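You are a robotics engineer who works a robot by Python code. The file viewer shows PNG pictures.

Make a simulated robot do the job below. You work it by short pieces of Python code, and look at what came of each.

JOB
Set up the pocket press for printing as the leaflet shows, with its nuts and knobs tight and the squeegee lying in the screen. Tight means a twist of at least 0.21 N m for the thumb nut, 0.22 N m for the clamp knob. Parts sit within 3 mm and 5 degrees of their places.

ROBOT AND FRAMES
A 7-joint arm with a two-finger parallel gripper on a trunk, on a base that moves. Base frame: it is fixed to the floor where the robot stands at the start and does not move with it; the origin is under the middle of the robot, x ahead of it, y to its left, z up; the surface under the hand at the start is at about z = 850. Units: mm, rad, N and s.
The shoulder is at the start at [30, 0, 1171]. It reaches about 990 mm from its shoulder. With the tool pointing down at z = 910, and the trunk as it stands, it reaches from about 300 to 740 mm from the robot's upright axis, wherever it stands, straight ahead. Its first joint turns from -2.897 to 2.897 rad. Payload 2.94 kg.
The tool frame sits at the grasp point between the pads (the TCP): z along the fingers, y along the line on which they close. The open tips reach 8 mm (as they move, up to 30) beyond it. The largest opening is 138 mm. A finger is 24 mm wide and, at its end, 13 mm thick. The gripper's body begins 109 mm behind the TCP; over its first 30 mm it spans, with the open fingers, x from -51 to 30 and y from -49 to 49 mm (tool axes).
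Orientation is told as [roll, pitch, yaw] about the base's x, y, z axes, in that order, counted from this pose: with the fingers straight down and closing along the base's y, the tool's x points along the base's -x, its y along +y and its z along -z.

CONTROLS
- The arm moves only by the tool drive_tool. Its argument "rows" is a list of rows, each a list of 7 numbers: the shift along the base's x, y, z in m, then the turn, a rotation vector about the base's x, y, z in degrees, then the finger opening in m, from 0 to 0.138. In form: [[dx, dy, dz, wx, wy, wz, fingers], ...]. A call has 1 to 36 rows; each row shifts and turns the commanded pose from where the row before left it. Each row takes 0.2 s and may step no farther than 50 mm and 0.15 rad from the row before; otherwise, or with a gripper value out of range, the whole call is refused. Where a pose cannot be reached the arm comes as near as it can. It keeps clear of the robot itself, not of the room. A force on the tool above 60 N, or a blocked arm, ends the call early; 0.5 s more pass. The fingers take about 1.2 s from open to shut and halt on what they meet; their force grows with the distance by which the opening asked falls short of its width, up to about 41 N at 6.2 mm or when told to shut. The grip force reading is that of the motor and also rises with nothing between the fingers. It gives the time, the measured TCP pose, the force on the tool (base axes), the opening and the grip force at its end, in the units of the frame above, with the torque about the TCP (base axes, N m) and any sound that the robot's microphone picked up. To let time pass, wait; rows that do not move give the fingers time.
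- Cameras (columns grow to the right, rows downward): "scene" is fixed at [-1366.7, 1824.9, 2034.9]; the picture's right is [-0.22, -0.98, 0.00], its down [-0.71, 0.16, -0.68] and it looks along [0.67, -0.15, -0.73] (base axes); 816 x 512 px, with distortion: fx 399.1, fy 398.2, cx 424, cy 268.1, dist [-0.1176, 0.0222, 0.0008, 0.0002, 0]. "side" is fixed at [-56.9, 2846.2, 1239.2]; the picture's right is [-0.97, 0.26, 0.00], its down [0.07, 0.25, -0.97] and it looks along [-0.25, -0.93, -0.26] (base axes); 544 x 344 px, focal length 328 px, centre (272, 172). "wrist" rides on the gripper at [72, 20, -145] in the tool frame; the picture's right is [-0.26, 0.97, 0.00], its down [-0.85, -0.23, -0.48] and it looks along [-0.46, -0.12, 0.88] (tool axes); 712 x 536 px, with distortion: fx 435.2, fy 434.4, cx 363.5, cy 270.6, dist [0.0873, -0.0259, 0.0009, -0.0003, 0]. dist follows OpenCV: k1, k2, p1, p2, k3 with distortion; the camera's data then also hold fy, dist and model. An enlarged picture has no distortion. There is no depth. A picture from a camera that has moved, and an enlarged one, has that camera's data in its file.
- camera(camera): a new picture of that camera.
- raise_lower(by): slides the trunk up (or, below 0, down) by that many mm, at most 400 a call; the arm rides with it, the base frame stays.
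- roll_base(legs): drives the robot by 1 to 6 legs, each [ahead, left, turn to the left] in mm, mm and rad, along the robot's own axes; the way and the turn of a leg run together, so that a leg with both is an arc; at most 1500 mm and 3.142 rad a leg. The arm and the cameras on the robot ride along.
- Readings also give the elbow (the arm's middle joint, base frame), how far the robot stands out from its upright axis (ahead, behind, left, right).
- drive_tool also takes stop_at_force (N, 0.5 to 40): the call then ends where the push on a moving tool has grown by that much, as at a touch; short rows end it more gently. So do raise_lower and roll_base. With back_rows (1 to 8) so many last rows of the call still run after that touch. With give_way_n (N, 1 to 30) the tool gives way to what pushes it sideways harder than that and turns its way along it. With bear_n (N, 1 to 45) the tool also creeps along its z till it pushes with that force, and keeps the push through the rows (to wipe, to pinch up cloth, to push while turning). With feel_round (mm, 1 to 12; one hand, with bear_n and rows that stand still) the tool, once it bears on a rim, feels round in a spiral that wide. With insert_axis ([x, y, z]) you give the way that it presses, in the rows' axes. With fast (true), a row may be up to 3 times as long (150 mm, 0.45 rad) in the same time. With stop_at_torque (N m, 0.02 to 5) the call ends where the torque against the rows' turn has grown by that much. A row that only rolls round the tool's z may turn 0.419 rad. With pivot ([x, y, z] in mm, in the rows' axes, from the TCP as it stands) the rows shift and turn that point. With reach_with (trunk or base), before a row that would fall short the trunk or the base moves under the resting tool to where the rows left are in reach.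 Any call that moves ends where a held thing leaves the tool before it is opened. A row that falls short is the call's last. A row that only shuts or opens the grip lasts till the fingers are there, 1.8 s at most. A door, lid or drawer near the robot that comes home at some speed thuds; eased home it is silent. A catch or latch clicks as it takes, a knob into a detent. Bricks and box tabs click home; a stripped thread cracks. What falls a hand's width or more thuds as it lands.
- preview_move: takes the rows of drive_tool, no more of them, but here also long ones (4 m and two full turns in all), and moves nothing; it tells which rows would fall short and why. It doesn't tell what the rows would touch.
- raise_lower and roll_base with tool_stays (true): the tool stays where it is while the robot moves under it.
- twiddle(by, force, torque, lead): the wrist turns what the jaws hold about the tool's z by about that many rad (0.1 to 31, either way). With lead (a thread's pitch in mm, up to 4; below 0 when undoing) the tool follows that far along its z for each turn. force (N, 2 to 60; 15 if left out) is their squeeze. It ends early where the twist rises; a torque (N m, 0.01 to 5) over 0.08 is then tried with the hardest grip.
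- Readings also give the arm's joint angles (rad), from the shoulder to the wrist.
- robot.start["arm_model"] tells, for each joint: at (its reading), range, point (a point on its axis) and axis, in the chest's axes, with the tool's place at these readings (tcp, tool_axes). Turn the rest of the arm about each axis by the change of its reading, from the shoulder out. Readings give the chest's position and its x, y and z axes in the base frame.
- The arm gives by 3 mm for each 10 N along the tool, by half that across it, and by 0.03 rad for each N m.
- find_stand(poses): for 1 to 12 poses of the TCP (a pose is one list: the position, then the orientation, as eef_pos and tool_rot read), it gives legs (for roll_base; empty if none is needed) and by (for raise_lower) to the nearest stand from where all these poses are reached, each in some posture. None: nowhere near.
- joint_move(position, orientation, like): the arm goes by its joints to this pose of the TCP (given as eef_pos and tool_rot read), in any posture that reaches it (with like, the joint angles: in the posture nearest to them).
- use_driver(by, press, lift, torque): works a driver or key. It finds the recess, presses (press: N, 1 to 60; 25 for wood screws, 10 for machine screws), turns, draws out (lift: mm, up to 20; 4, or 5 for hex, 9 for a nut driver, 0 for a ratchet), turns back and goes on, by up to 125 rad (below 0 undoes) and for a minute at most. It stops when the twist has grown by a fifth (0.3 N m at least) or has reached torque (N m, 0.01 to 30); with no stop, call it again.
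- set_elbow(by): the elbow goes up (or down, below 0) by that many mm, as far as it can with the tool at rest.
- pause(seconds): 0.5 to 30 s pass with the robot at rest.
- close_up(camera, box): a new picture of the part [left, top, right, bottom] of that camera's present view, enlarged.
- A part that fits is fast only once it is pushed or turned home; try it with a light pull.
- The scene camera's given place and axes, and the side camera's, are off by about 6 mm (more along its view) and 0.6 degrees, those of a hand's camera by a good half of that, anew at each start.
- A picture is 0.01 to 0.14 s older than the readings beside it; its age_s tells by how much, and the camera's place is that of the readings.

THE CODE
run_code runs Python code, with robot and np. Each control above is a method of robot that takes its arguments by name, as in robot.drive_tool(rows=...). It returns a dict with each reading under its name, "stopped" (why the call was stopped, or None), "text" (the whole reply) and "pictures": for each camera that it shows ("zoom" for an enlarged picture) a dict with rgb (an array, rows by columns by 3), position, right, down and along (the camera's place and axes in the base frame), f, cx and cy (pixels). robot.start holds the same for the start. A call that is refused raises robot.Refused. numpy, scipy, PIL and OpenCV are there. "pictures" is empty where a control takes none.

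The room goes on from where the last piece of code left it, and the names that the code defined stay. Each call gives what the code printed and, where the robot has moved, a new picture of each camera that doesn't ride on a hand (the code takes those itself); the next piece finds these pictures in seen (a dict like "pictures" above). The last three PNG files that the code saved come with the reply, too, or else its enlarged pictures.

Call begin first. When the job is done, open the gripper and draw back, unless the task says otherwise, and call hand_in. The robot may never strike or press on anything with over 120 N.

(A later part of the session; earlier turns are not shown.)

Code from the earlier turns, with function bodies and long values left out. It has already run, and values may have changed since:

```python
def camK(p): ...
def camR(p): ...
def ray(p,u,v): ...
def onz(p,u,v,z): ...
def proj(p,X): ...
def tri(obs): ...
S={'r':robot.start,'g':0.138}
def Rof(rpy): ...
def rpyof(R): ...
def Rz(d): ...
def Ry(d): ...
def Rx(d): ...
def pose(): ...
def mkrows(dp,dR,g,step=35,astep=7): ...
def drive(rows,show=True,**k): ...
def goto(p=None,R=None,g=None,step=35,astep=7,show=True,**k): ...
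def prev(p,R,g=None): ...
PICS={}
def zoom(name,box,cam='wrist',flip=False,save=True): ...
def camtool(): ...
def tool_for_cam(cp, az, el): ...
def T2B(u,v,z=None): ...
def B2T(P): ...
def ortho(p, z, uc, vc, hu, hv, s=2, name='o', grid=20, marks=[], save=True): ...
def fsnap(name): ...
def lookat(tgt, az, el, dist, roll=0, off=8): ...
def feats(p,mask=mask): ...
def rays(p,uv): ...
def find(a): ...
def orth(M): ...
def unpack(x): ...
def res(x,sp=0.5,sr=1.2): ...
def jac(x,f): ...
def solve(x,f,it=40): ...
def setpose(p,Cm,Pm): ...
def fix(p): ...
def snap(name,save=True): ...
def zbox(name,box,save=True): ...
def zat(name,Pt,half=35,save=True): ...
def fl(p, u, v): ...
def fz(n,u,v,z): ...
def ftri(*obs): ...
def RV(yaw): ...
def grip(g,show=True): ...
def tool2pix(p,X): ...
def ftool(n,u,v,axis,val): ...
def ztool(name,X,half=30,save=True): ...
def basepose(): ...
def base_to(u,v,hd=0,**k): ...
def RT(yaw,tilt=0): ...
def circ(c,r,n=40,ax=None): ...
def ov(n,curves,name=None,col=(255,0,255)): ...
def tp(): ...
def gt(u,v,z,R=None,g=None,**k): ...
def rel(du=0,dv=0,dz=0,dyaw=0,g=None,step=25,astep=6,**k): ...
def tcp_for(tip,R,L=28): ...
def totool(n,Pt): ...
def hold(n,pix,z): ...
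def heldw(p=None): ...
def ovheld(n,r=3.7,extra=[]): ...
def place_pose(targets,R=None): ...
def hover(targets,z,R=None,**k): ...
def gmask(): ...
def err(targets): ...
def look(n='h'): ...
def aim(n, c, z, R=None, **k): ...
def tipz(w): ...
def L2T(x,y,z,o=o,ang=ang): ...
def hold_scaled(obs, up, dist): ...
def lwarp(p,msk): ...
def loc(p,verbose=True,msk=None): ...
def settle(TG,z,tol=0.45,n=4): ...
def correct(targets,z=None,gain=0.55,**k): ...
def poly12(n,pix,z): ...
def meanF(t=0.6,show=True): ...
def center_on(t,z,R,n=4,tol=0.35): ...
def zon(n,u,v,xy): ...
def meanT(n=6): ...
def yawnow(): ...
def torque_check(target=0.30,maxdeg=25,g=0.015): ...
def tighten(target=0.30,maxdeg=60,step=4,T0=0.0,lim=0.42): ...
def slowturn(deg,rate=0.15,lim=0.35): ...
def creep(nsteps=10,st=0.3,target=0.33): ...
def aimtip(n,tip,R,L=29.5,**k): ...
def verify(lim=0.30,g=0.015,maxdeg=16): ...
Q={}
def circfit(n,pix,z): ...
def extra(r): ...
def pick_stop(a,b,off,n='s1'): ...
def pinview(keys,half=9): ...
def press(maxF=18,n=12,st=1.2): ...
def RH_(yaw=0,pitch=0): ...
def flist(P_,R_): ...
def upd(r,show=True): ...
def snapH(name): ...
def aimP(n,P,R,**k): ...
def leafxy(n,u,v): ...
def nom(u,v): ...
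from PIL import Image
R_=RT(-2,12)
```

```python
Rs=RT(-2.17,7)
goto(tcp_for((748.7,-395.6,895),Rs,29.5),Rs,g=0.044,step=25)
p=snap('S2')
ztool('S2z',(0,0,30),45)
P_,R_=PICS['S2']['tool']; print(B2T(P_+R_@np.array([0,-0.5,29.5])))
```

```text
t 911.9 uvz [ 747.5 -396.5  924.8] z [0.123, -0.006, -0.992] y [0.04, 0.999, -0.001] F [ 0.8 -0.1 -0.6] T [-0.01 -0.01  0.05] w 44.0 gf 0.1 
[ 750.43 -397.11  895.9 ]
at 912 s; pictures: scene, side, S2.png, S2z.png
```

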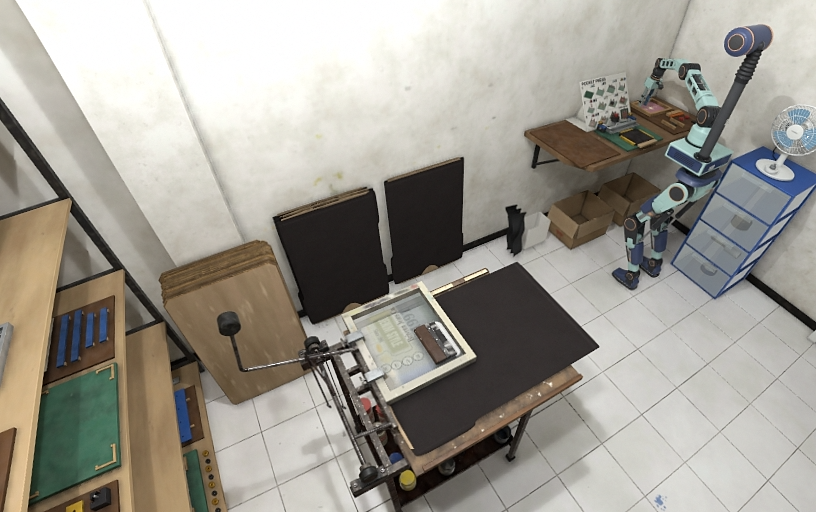

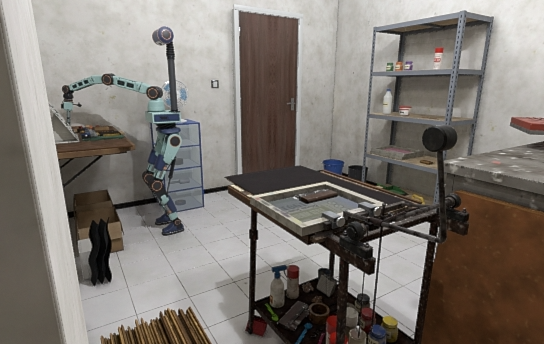

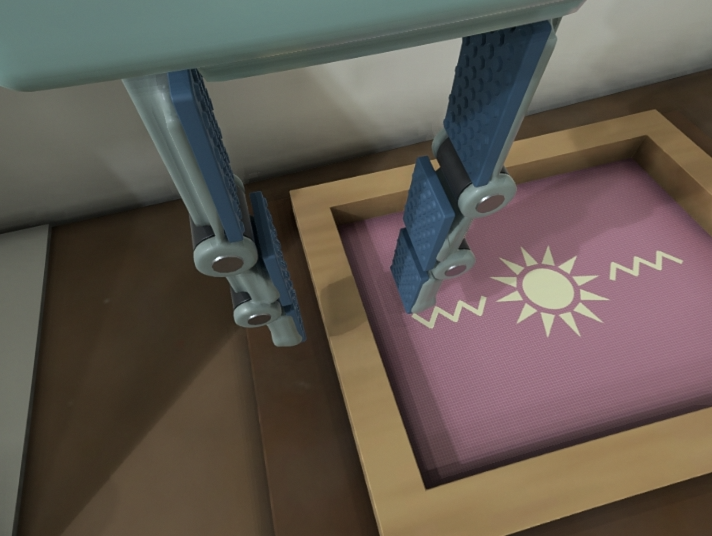

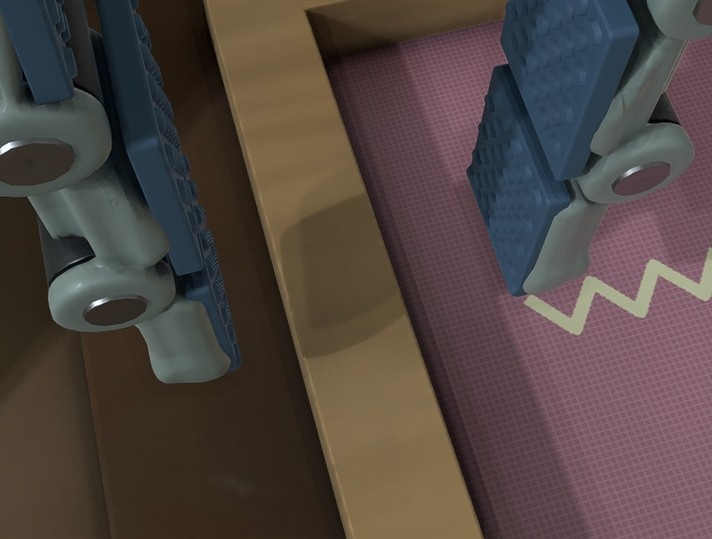

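```python
a=fz('S2',426,489,879.8);b=fz('S2',331,207,879.8);c=fz('S2',290,191,879.8);print(a,b,c,(a+b)/2)
tgt=np.array([(a[0]+b[0])/2+0.3,(a[1]+b[1])/2+9.9,865.7])
P_,R_=PICS['S2']['tool']; cur=B2T(P_+R_@np.array([0,-0.5,29.5])); d=tgt-cur; print(d)
r=rel(*d,step=4,stop_at_force=6)
p=snap('S3')
P_,R_=PICS['S3']['tool']; print(B2T(P_+R_@np.array([0,-0.5,29.5])))
```

```text
[ 674.32 -402.56  879.8 ] [ 823.47 -408.77  879.8 ] [ 843.65 -389.35  879.8 ] [ 748.89 -405.66  879.8 ]
[ -1.24   1.34 -30.2 ]
t 913.8 uvz [ 745.8 -395.8  895.1] z [0.124, -0.006, -0.992] y [0.038, 0.999, -0.001] F [ 0.8  0.1 -0.2] T [-0.02  0.05  0.03] w 44.0 gf 0.0 
[ 749.25 -396.25  865.47]
at 914 s; pictures: scene, side, S3.png
```

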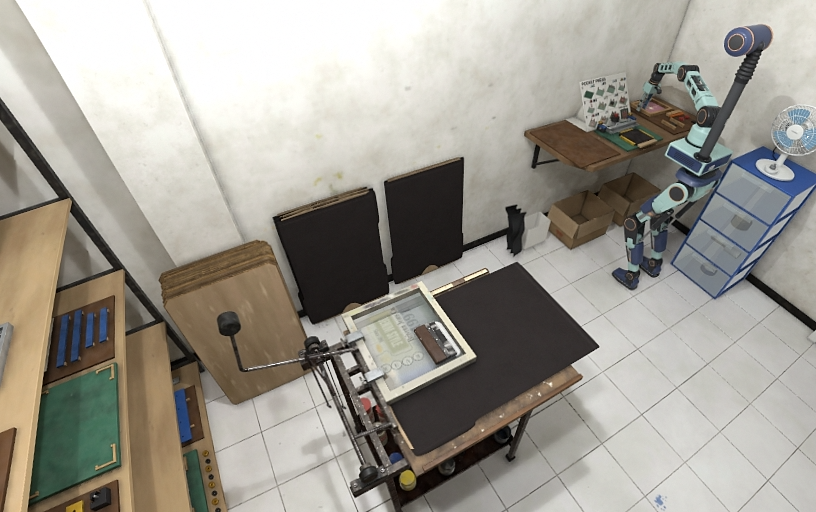

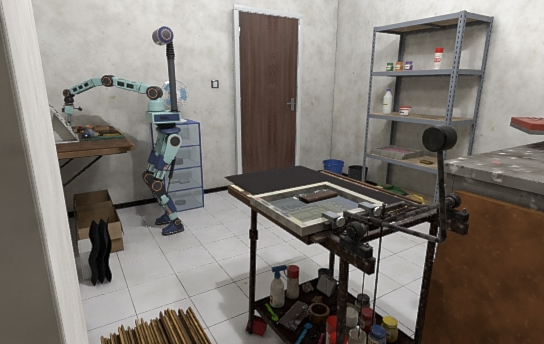

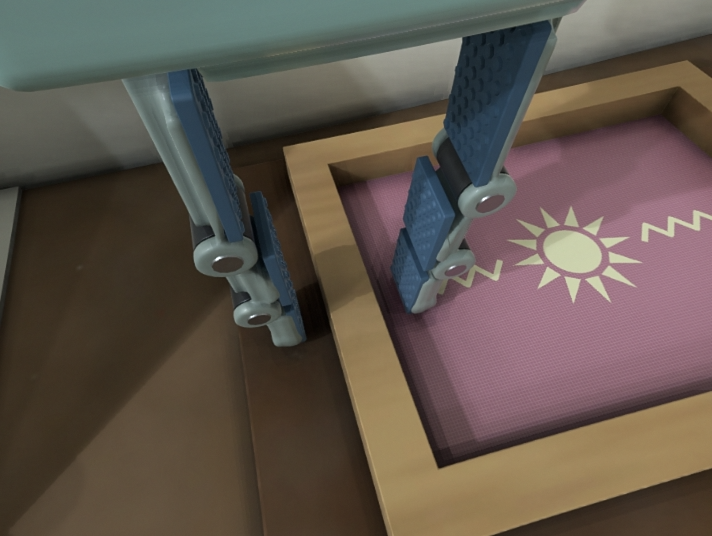

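```python
grip(0.028); grip(0.008)
meanF()
p=snap('S4')
rel(dz=12,step=3)
meanF()
p=snap('S5')
```

```text
t 914.8 uvz [ 745.8 -395.7  895.1] z [0.124, -0.006, -0.992] y [0.038, 0.999, -0.001] F [-0.5 -0.3 -0.1] T [0.02 0.   0.  ] w 28.0 gf 0.1 
t 915.6 uvz [ 745.8 -395.6  895. ] z [0.124, -0.006, -0.992] y [0.038, 0.999, -0.001] F [0.3 1.  0.2] T [0.02 0.04 0.02] w 20.2 gf 40.7 
meanF [0.31 0.21 0.15] T [-0.05 -0.04  0.05] z 895.0
t 917.4 uvz [ 744.9 -394.9  905.6] z [0.122, -0.007, -0.993] y [0.04, 0.999, -0.002] F [ 0.6  0.2 -2.4] T [ 0.23 -0.01 -0.03] w 20.2 gf 41.2 
meanF [ 0.06 -0.01 -2.27] T [0.21 0.01 0.  ] z 905.7
at 918 s; pictures: scene, side, S4.png, S5.png
```

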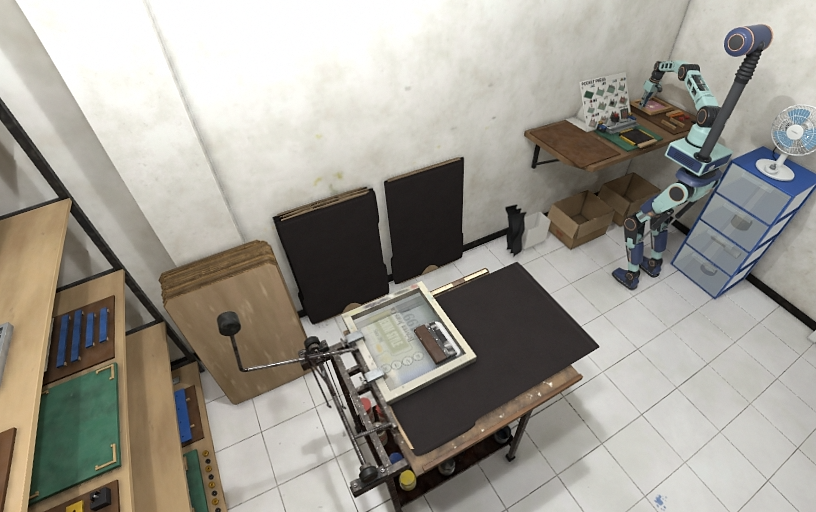

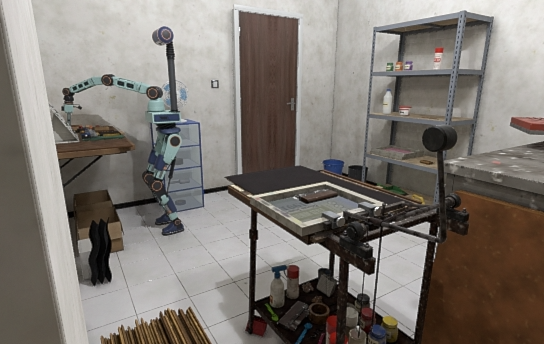

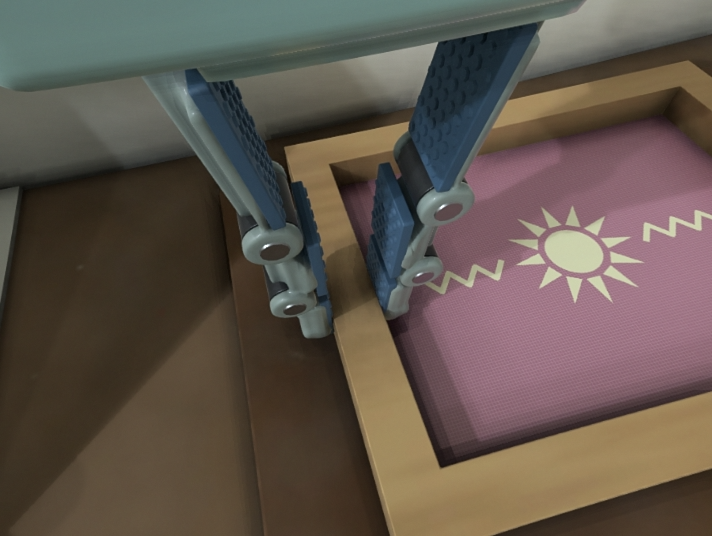

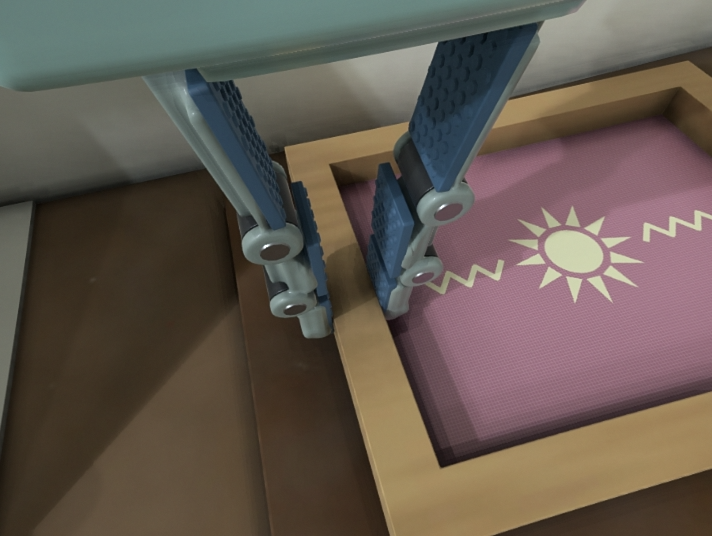

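```python
hold('S4',[(285,146),(689,61)],879.8)
zat('S5a',heldw(PICS['S5'])[0][0],25); zat('S5b',heldw(PICS['S5'])[0][1],25)
```

```text
held [[ -96.48    8.69   27.06]
 [ -95.11 -230.67   27.47]] up [-0.12 -0.   -0.99] world [array([ 844.87, -390.79,  879.8 ]), array([ 834.05, -629.9 ,  879.8 ])] 239.35823449381846
at 918 s; pictures: S5a.png, S5b.png
```

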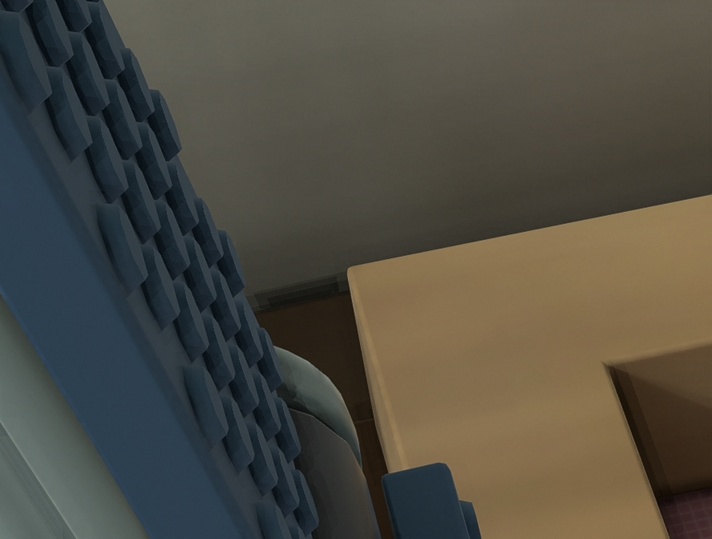

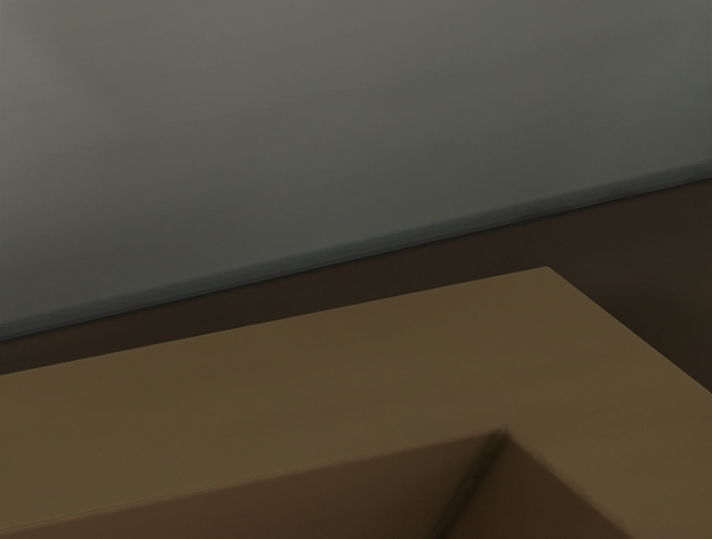

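```python
up=S['held']['up'].copy()
hold_scaled([('S5a',346,268),('S5b',549,265)],up,239.8)
rel(dz=95,step=20)
TGs=[np.array([596,88.7,900.]),np.array([596,-151.1,900.])]
P1,R1=place_pose([(t[0],t[1],990) for t in TGs]); print(B2T(P1))
u1=B2T(P1)
gt(u1[0],-380,u1[2],R1,step=25)
prev(P1,R1)
```

```text
held {'pts': array([[ -96.03,    9.54,   26.55],
       [ -96.13, -230.26,   27.14]]), 'up': array([-0.12, -0.  , -0.99])}
t 919.4 uvz [ 744.8 -394.6 1001.8] z [0.122, -0.007, -0.993] y [0.038, 0.999, -0.002] F [-0.1 -0.5 -1.7] T [0.27 0.02 0.01] w 20.2 gf 41.2 
[ 497.41   79.27 1004.46]
t 921.8 uvz [ 496.7 -379.4 1005. ] z [0.124, -0.006, -0.992] y [0.005, 1.0, -0.005] F [ 0.2  0.4 -1.9] T [ 0.27  0.01 -0.01] w 20.2 gf 40.6 
every row is in reach
at 922 s; pictures: scene, side
```

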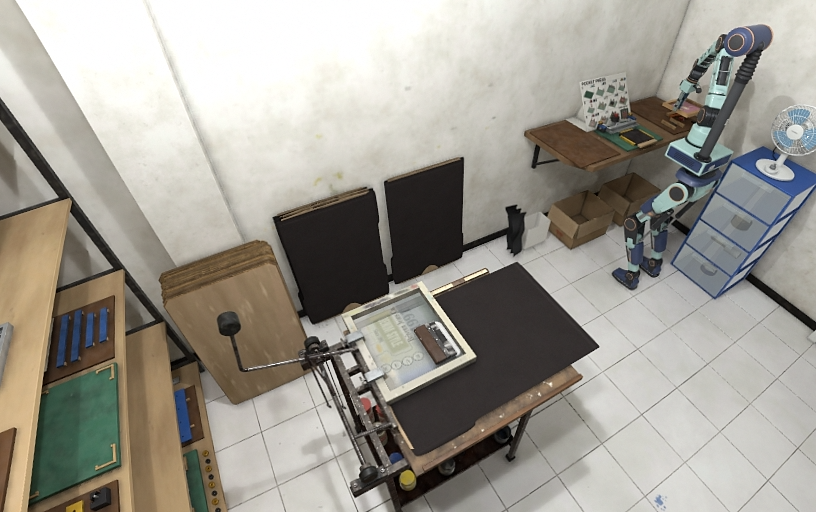

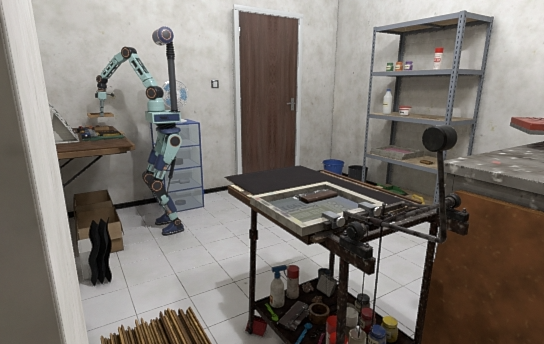

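```python
goto(P1,R1,step=25)
look('S6'); err(TGs)
ov('S6',[heldw()[0],Q['csL'],Q['csR'],np.array([[601.5,90.4,899.7],[601.5,-152.8,899.7]])])
```

```text
t 926.0 uvz [ 499.2   79.3 1005.5] z [0.122, 0.001, -0.993] y [0.0, 1.0, 0.001] F [ 0.3  0.8 -2.3] T [0.27 0.   0.03] w 20.2 gf 40.3 
loc n 48 d [-0.13  0.63 -0.12] [-0.71 -0.11  0.71] res 0.04
held at [[598.0, 89.31, 990.91], [598.03, -150.49, 990.34]] err [-2.02 -0.61] dyaw -0.01 tilt [ 0.13 -0.13]
at 926 s; pictures: scene, side, S6.png
```

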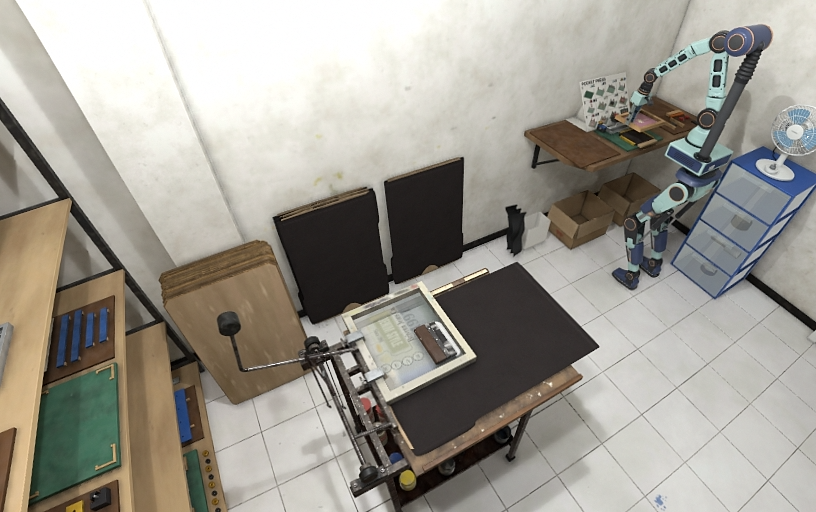

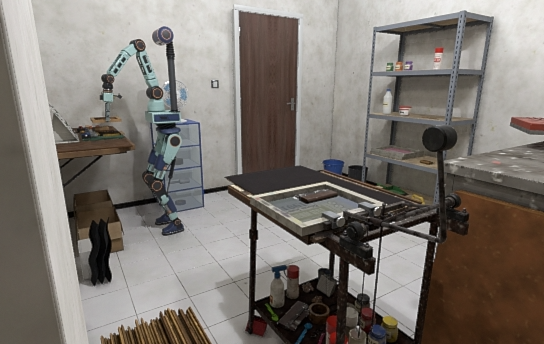

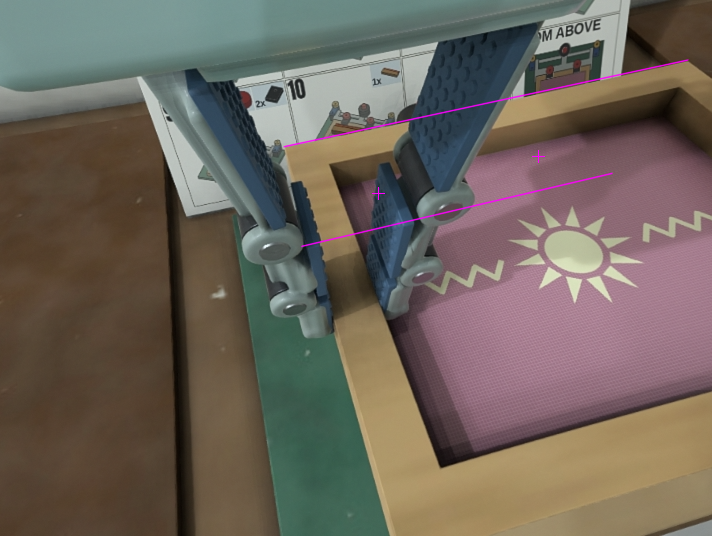

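```python
TGs=[np.array([597,88.7,900.]),np.array([597,-151.1,900.])]
correct(TGs,940,show=False) if False else None
P0_,R0_=S['last']['tool']; P1,R1=place_pose([(t[0],t[1],935) for t in TGs])
drive(mkrows(P1-P0_,R1@R0_.T,S['g'],12,3))
look('S7'); err(TGs)
ov('S7',[heldw()[0],Q['csL'],Q['csR'],np.array([[601.5,90.4,899.7],[601.5,-152.8,899.7]])])
```

```text
t 927.3 uvz [498.6  79.2 948.5] z [0.124, -0.0, -0.992] y [0.0, 1.0, 0.0] F [-0.2  0.8 -1.9] T [0.2  0.   0.01] w 20.2 gf 40.8 
loc n 13 d [ 0.31 -0.34  0.18] [-0.53 -0.37  0.02] res 0.08
held at [[597.05, 88.08, 934.88], [597.07, -151.72, 934.77]] err [-0.06  0.62] dyaw -0.00 tilt [ 0.01 -0.02]
at 927 s; pictures: scene, side, S7.png
```

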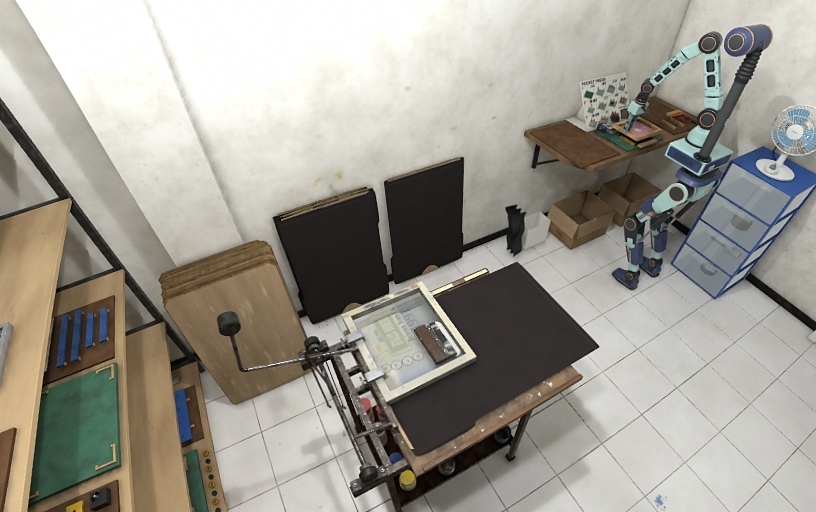

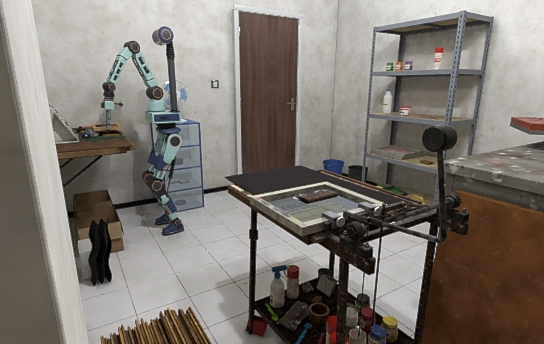

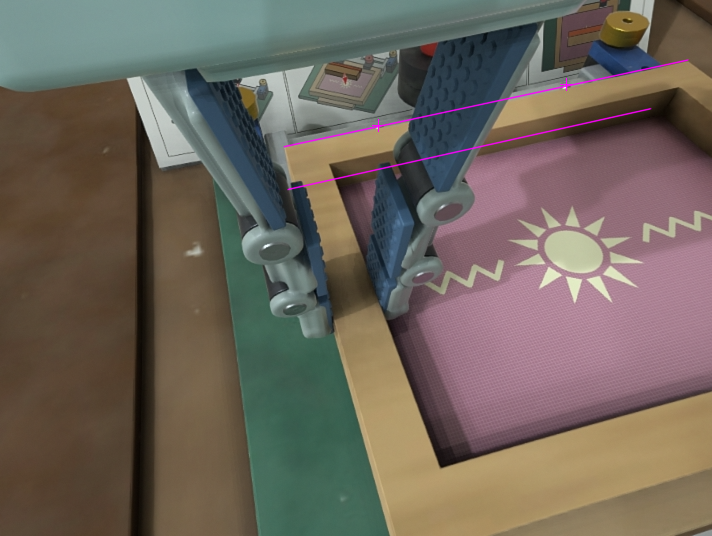

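```python
rel(dv=0.5,dz=-20,step=3,stop_at_force=4)
look('S8'); err(TGs)
zat('S8a',(595,88,900),25); zat('S8b',(610,-130,905),45)
ov('S8a',[np.array([[601.5,90.4,899.7],[601.5,40,899.7]]),np.array([[601.5,90.4,890],[578,90.4,890]])])
ov('S8b',[Q['csR'],np.array([[601.5,90.4,899.7],[601.5,-152.8,899.7]])])
```

```text
t 929.0 uvz [499.4  79.  927.9] z [0.128, -0.003, -0.992] y [-0.0, 1.0, -0.003] F [-0.1 -0.4 -3. ] T [0.23 0.05 0.01] w 20.2 gf 41.0 
loc: few 4
held at [[597.52, 88.73, 913.88], [597.59, -151.07, 913.9]] err [-0.56 -0.03] dyaw -0.02 tilt [-0.09  0.  ]
at 929 s; pictures: scene, side, S8a.png, S8b.png
```

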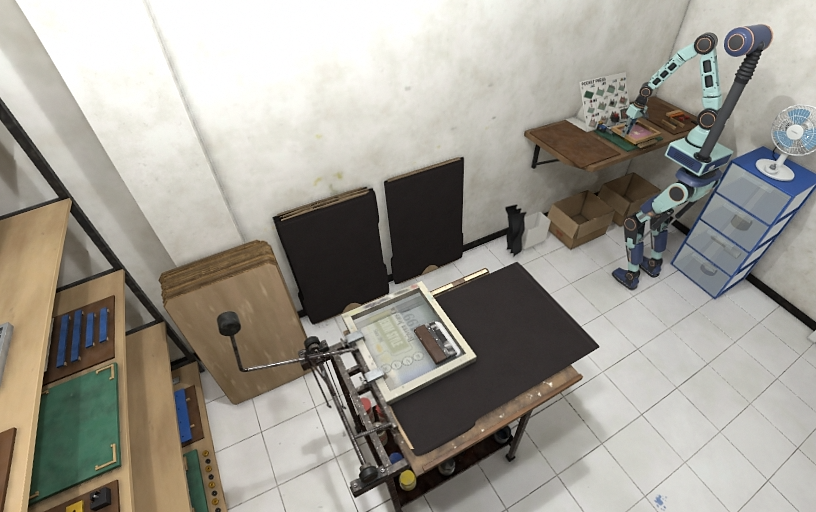

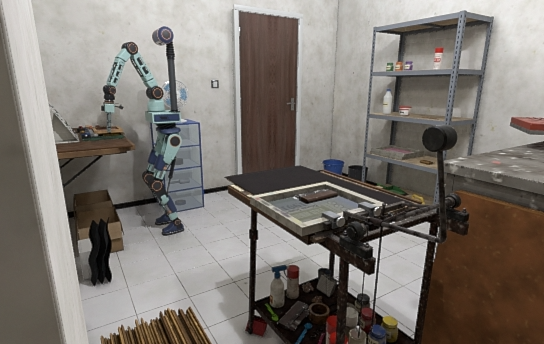

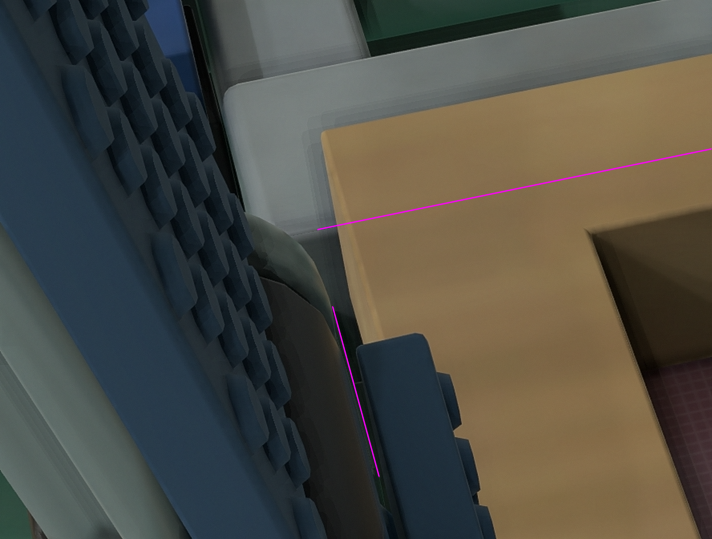

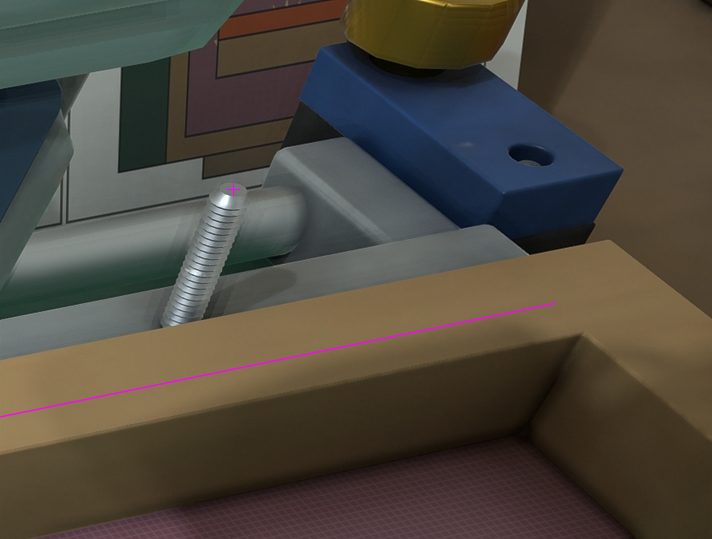

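```python
rel(dv=0.5,dz=-9,step=1.5,stop_at_force=3)
meanF()
look('S9'); err(TGs)
zat('S9a',(595,88,900),25); zat('S9b',(610,-130,905),45)
ov('S9b',[Q['csR'],np.array([[601.5,90.4,899.7],[601.5,-152.8,899.7]])])
```

```text
t 930.7 uvz [499.2  79.7 921. ] z [0.128, -0.003, -0.992] y [-0.0, 1.0, -0.003] F [ 1.4  0.  -2.3] T [ 0.22  0.04 -0.02] w 20.2 gf 41.0 
meanF [ 0.29  0.1  -1.77] T [ 0.23  0.04 -0.02] z 919.7
loc: few 1
held at [[597.87, 88.68, 905.27], [597.93, -151.12, 905.33]] err [-0.9   0.02] dyaw -0.01 tilt [-0.13  0.02]
at 931 s; pictures: scene, side, S9a.png, S9b.png
```

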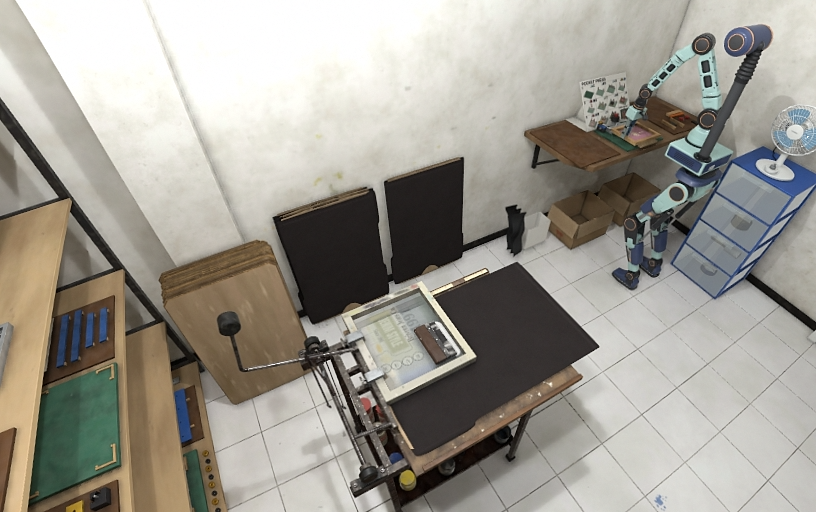

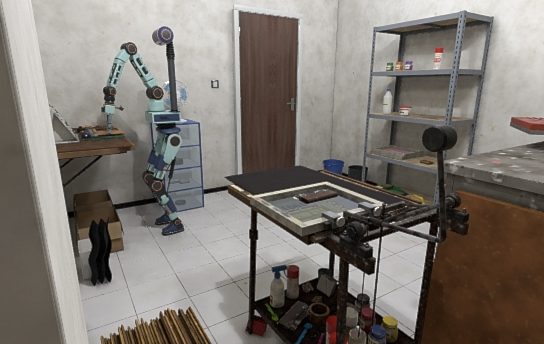

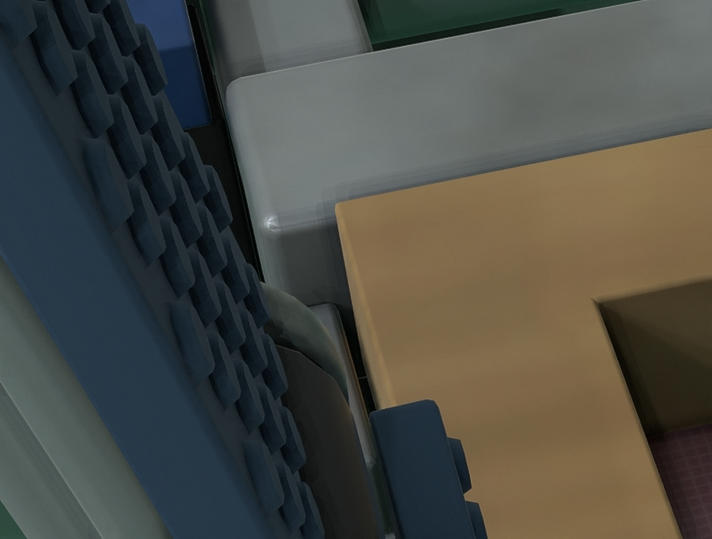

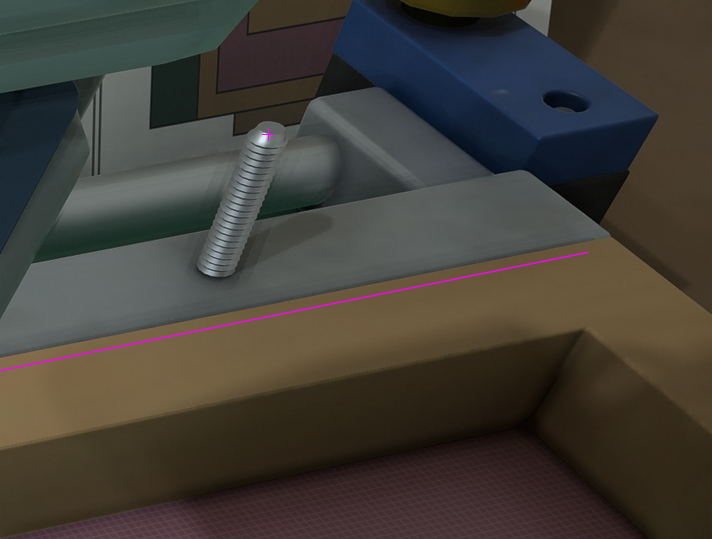

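```python
r=rel(du=1.0,dz=-9,step=0.8,stop_at_force=3)
meanF()
look('S10'); err(TGs)
zat('S10a',(595,88,900),25); zat('S10b',(610,-130,905),45)
```

```text
t 933.1 uvz [499.8  79.3 916. ] z [0.13, -0.005, -0.992] y [0.0, 1.0, -0.005] F [-0.5  0.4 -1.2] T [ 0.19  0.04 -0.04] w 20.2 gf 40.5 STOP
   > stopped in row 7: the force on the tool changed by as much as was asked
meanF [ 0.04  0.27 -0.49] T [ 0.16  0.01 -0.01] z 916.0
loc: few 0
held at [[597.94, 89.04, 901.62], [598.19, -150.76, 902.3]] err [-1.07 -0.34] dyaw -0.06 tilt [-0.27  0.16]
at 934 s; pictures: scene, side, S10a.png, S10b.png
```

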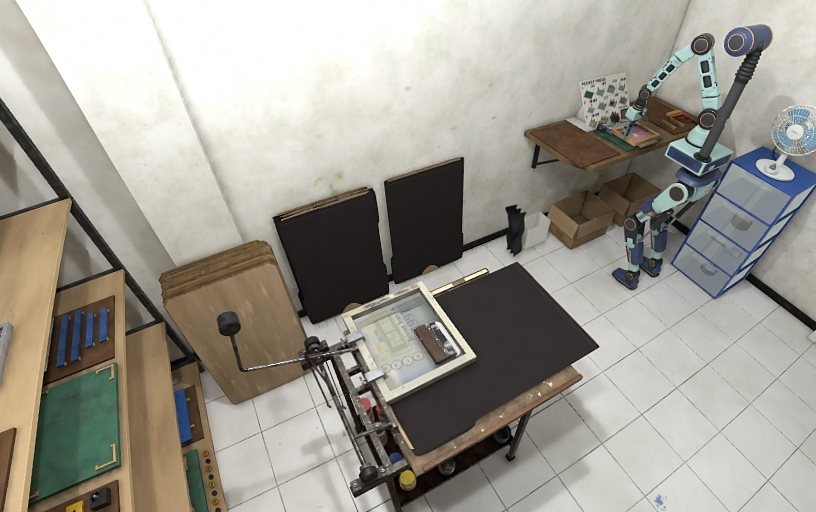

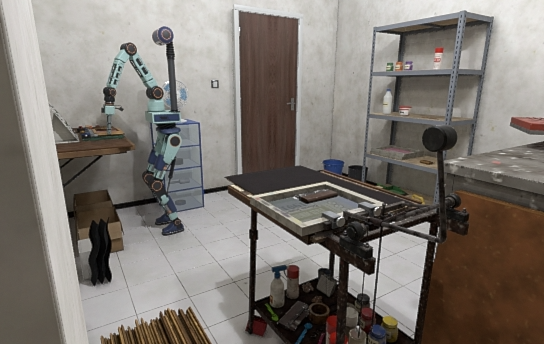

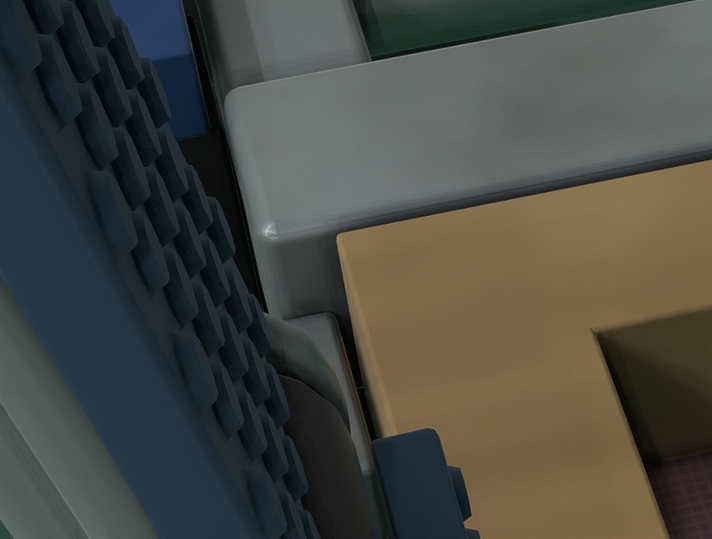

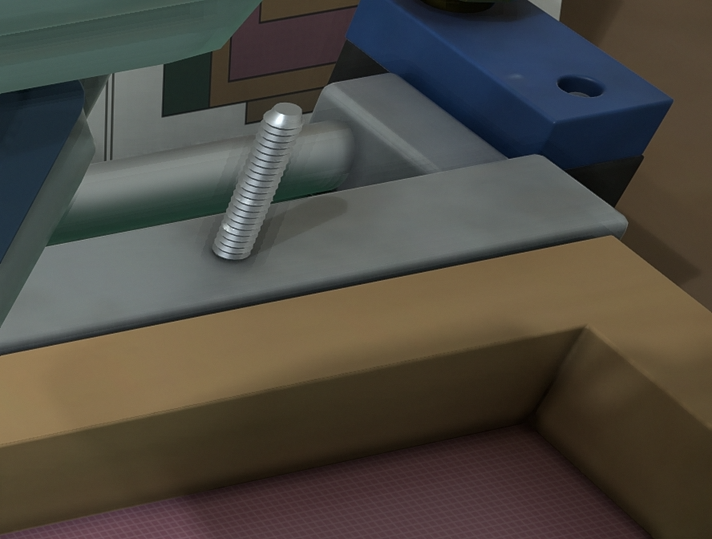

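```python
r=rel(du=5.5,step=0.6,stop_at_force=3.5)
meanF()
look('S11'); err(TGs)
zat('S11a',(595,88,900),25); zat('S11b',(610,-130,905),45)
```

```text
t 936.4 uvz [502.5  80.5 915.3] z [0.125, -0.003, -0.992] y [-0.0, 1.0, -0.003] F [-0.5  0.1 -2.1] T [ 0.17  0.05 -0.02] w 20.2 gf 40.8 STOP
   > stopped in row 10: the force on the tool changed by as much as was asked
meanF [-0.37 -0.02 -2.22] T [ 0.21  0.06 -0.01] z 915.3
loc: few 1
held at [[600.42, 89.49, 901.59], [600.41, -150.31, 901.71]] err [-3.41 -0.79] dyaw 0.00 tilt [-0.02  0.03]
at 937 s; pictures: scene, side, S11a.png, S11b.png
```

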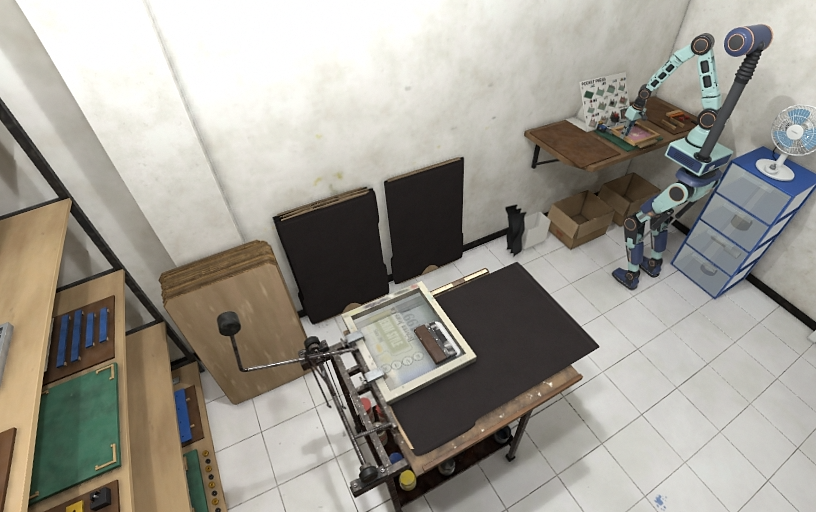

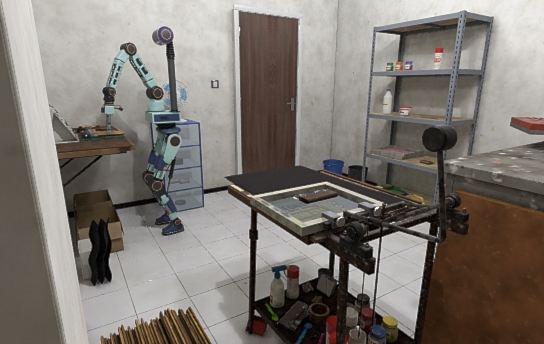

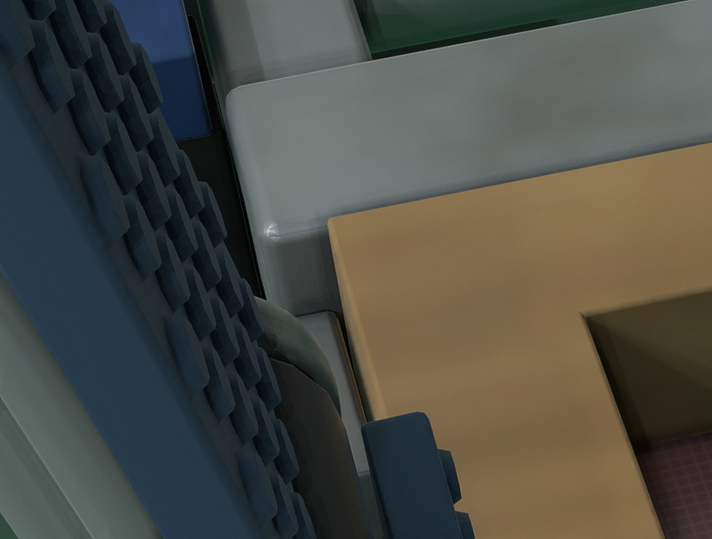

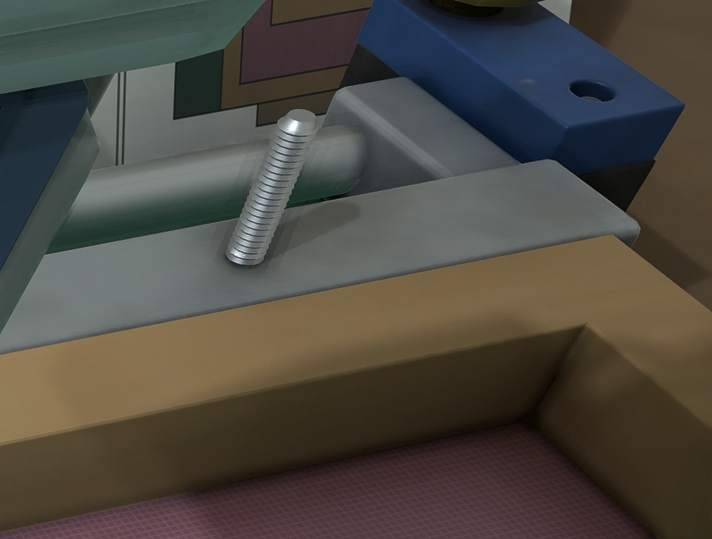

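```python
r=rel(dv=-0.9,dz=-0.9,step=0.5)
meanF()
look('S12'); err(TGs)
drive([[0,0,0,0,0,0,0.018],[0,0,0,0,0,0,0.024],[0,0,0,0,0,0,0.030],[0,0,0,0,0,0,0.040],[0,0,0,0,0,0,0.040]])
meanF()
rel(dz=60,step=10)
gt(560,-31,1090,RT(0,0),g=0.138)
look('S13'); Image.fromarray(PICS['S13']['rgb'][::-1,::-1]).save('S13.png')
_=ortho(PICS['S13'],901,520,-31,150,170,s=3,name='o',marks=[(600.7,88.8),(600.7,-151.2),(410.7,88.8),(410.7,-151.2)])
```

```text
t 937.9 uvz [501.6  78.2 916.2] z [0.127, -0.006, -0.992] y [0.001, 1.0, -0.006] F [-0.5  1.4  0.3] T [ 0.06  0.2  -0.03] w 20.2 gf 41.0 
meanF [0.05 0.02 0.02] T [0.11 0.14 0.01] z 916.2
loc: few 1
held at [[600.32, 87.31, 901.99], [600.12, -152.49, 902.82]] err [-3.22  1.39] dyaw 0.05 tilt [-0.17  0.2 ]
t 940.5 uvz [501.1  79.4 915.1] z [0.127, -0.006, -0.992] y [0.003, 1.0, -0.006] F [ 0.3  0.2 -0.5] T [ 0.02  0.   -0.02] w 40.4 gf 0.0 
meanF [-0.16 -0.01 -0.18] T [-0.01  0.06  0.  ] z 915.1
t 942.8 uvz [502.5  78.7 975.3] z [0.127, -0.006, -0.992] y [0.003, 1.0, -0.006] F [-0.  -0.4 -0.3] T [ 0.03 -0.01  0.02] w 40.4 gf 0.1 
t 944.4 uvz [ 559.6  -31.6 1090.5] z [-0.007, 0.004, -1.0] y [-0.003, 1.0, 0.004] F [-0.2 -0.5 -0.3] T [-0.01 -0.01  0.03] w 138.2 gf 0.0 
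loc n 210 d [ 0.28  0.25 -0.54] [ 0.35 -0.09  0.06] res 0.03
at 944 s; pictures: scene, side, S13.png, o.png
```

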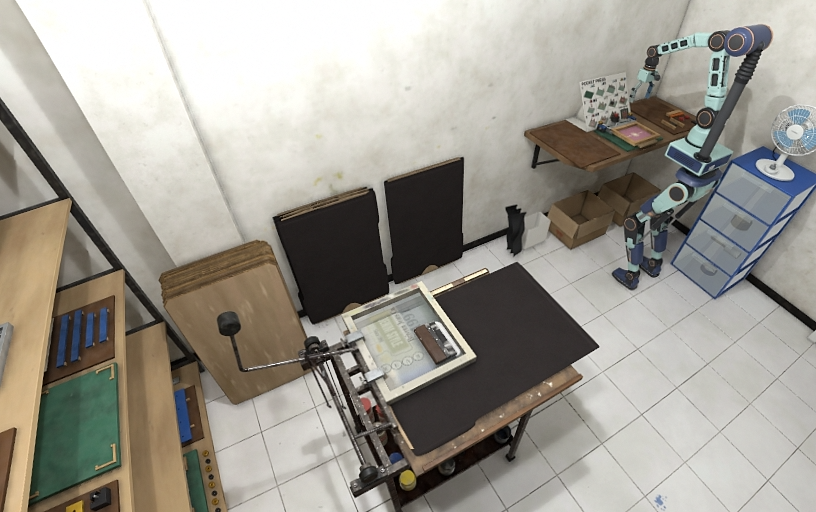

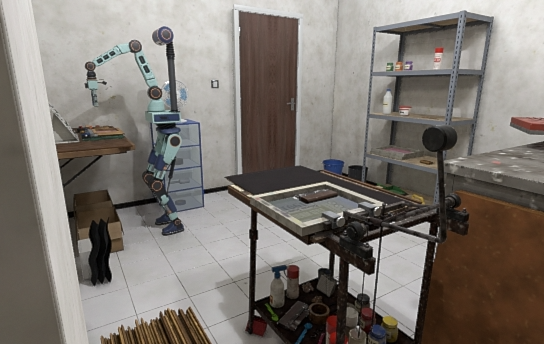

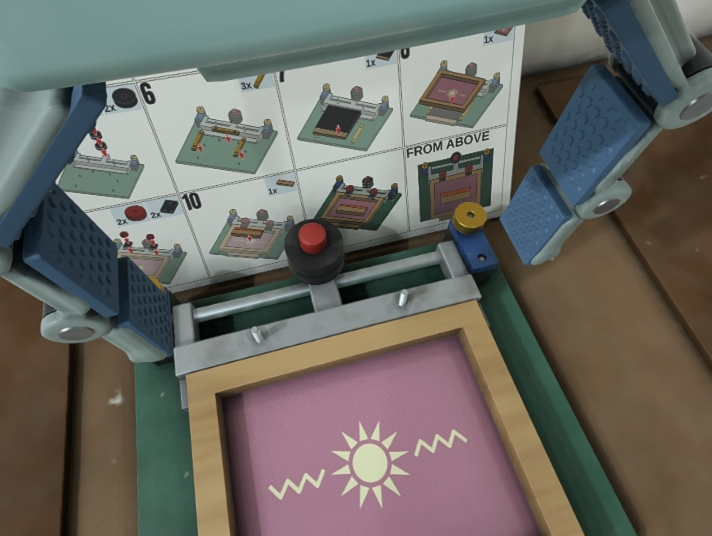

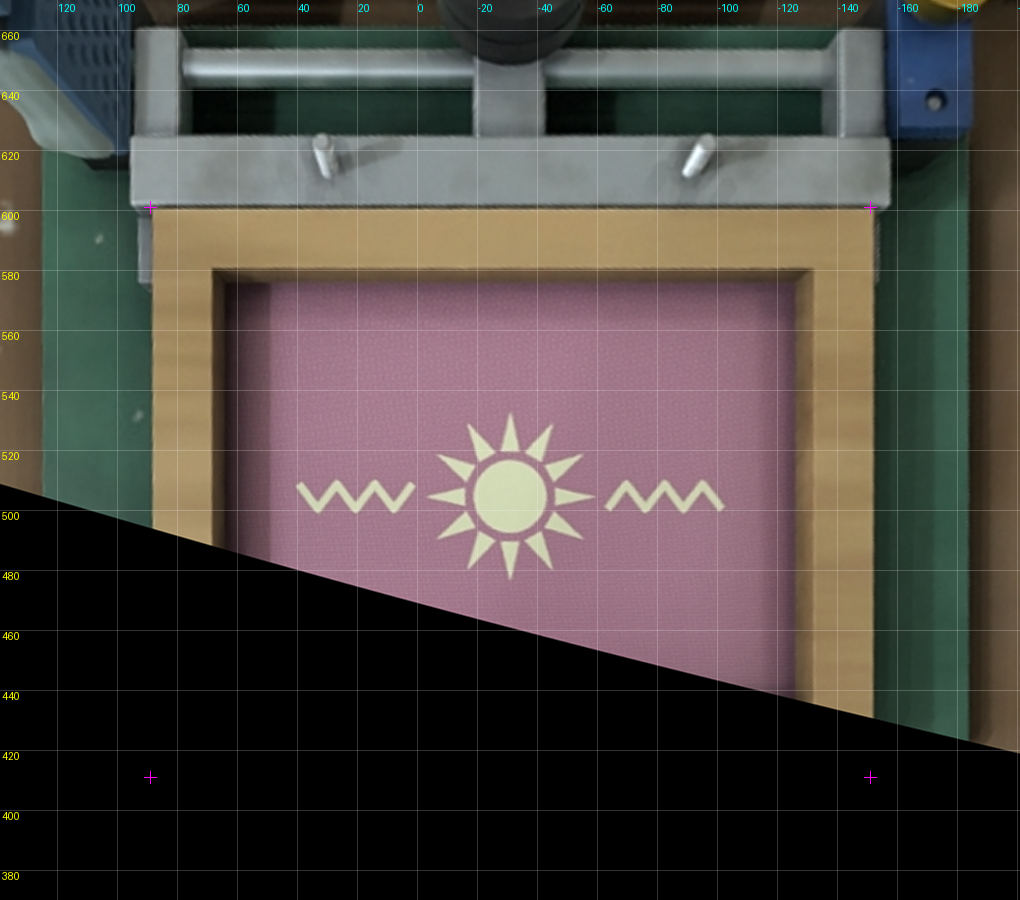

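```python
p_,R_=lookat((500,-520,865),0,75,340)
print(B2T(p_)); goto(p_,R_)
p=snap('C0')
_=ortho(PICS['C0'],866,520,-520,120,170,s=3,name='o')
```

```text
[ 473.17 -520.16 1043.27]
t 947.9 uvz [ 472.9 -519.  1042.8] z [-0.089, 0.006, -0.996] y [-0.259, 0.965, 0.029] F [-0.9 -0.  -0.7] T [-0.03 -0.01 -0.01] w 138.2 gf 0.1
at 948 s; pictures: scene, side, C0.png, o.png
```

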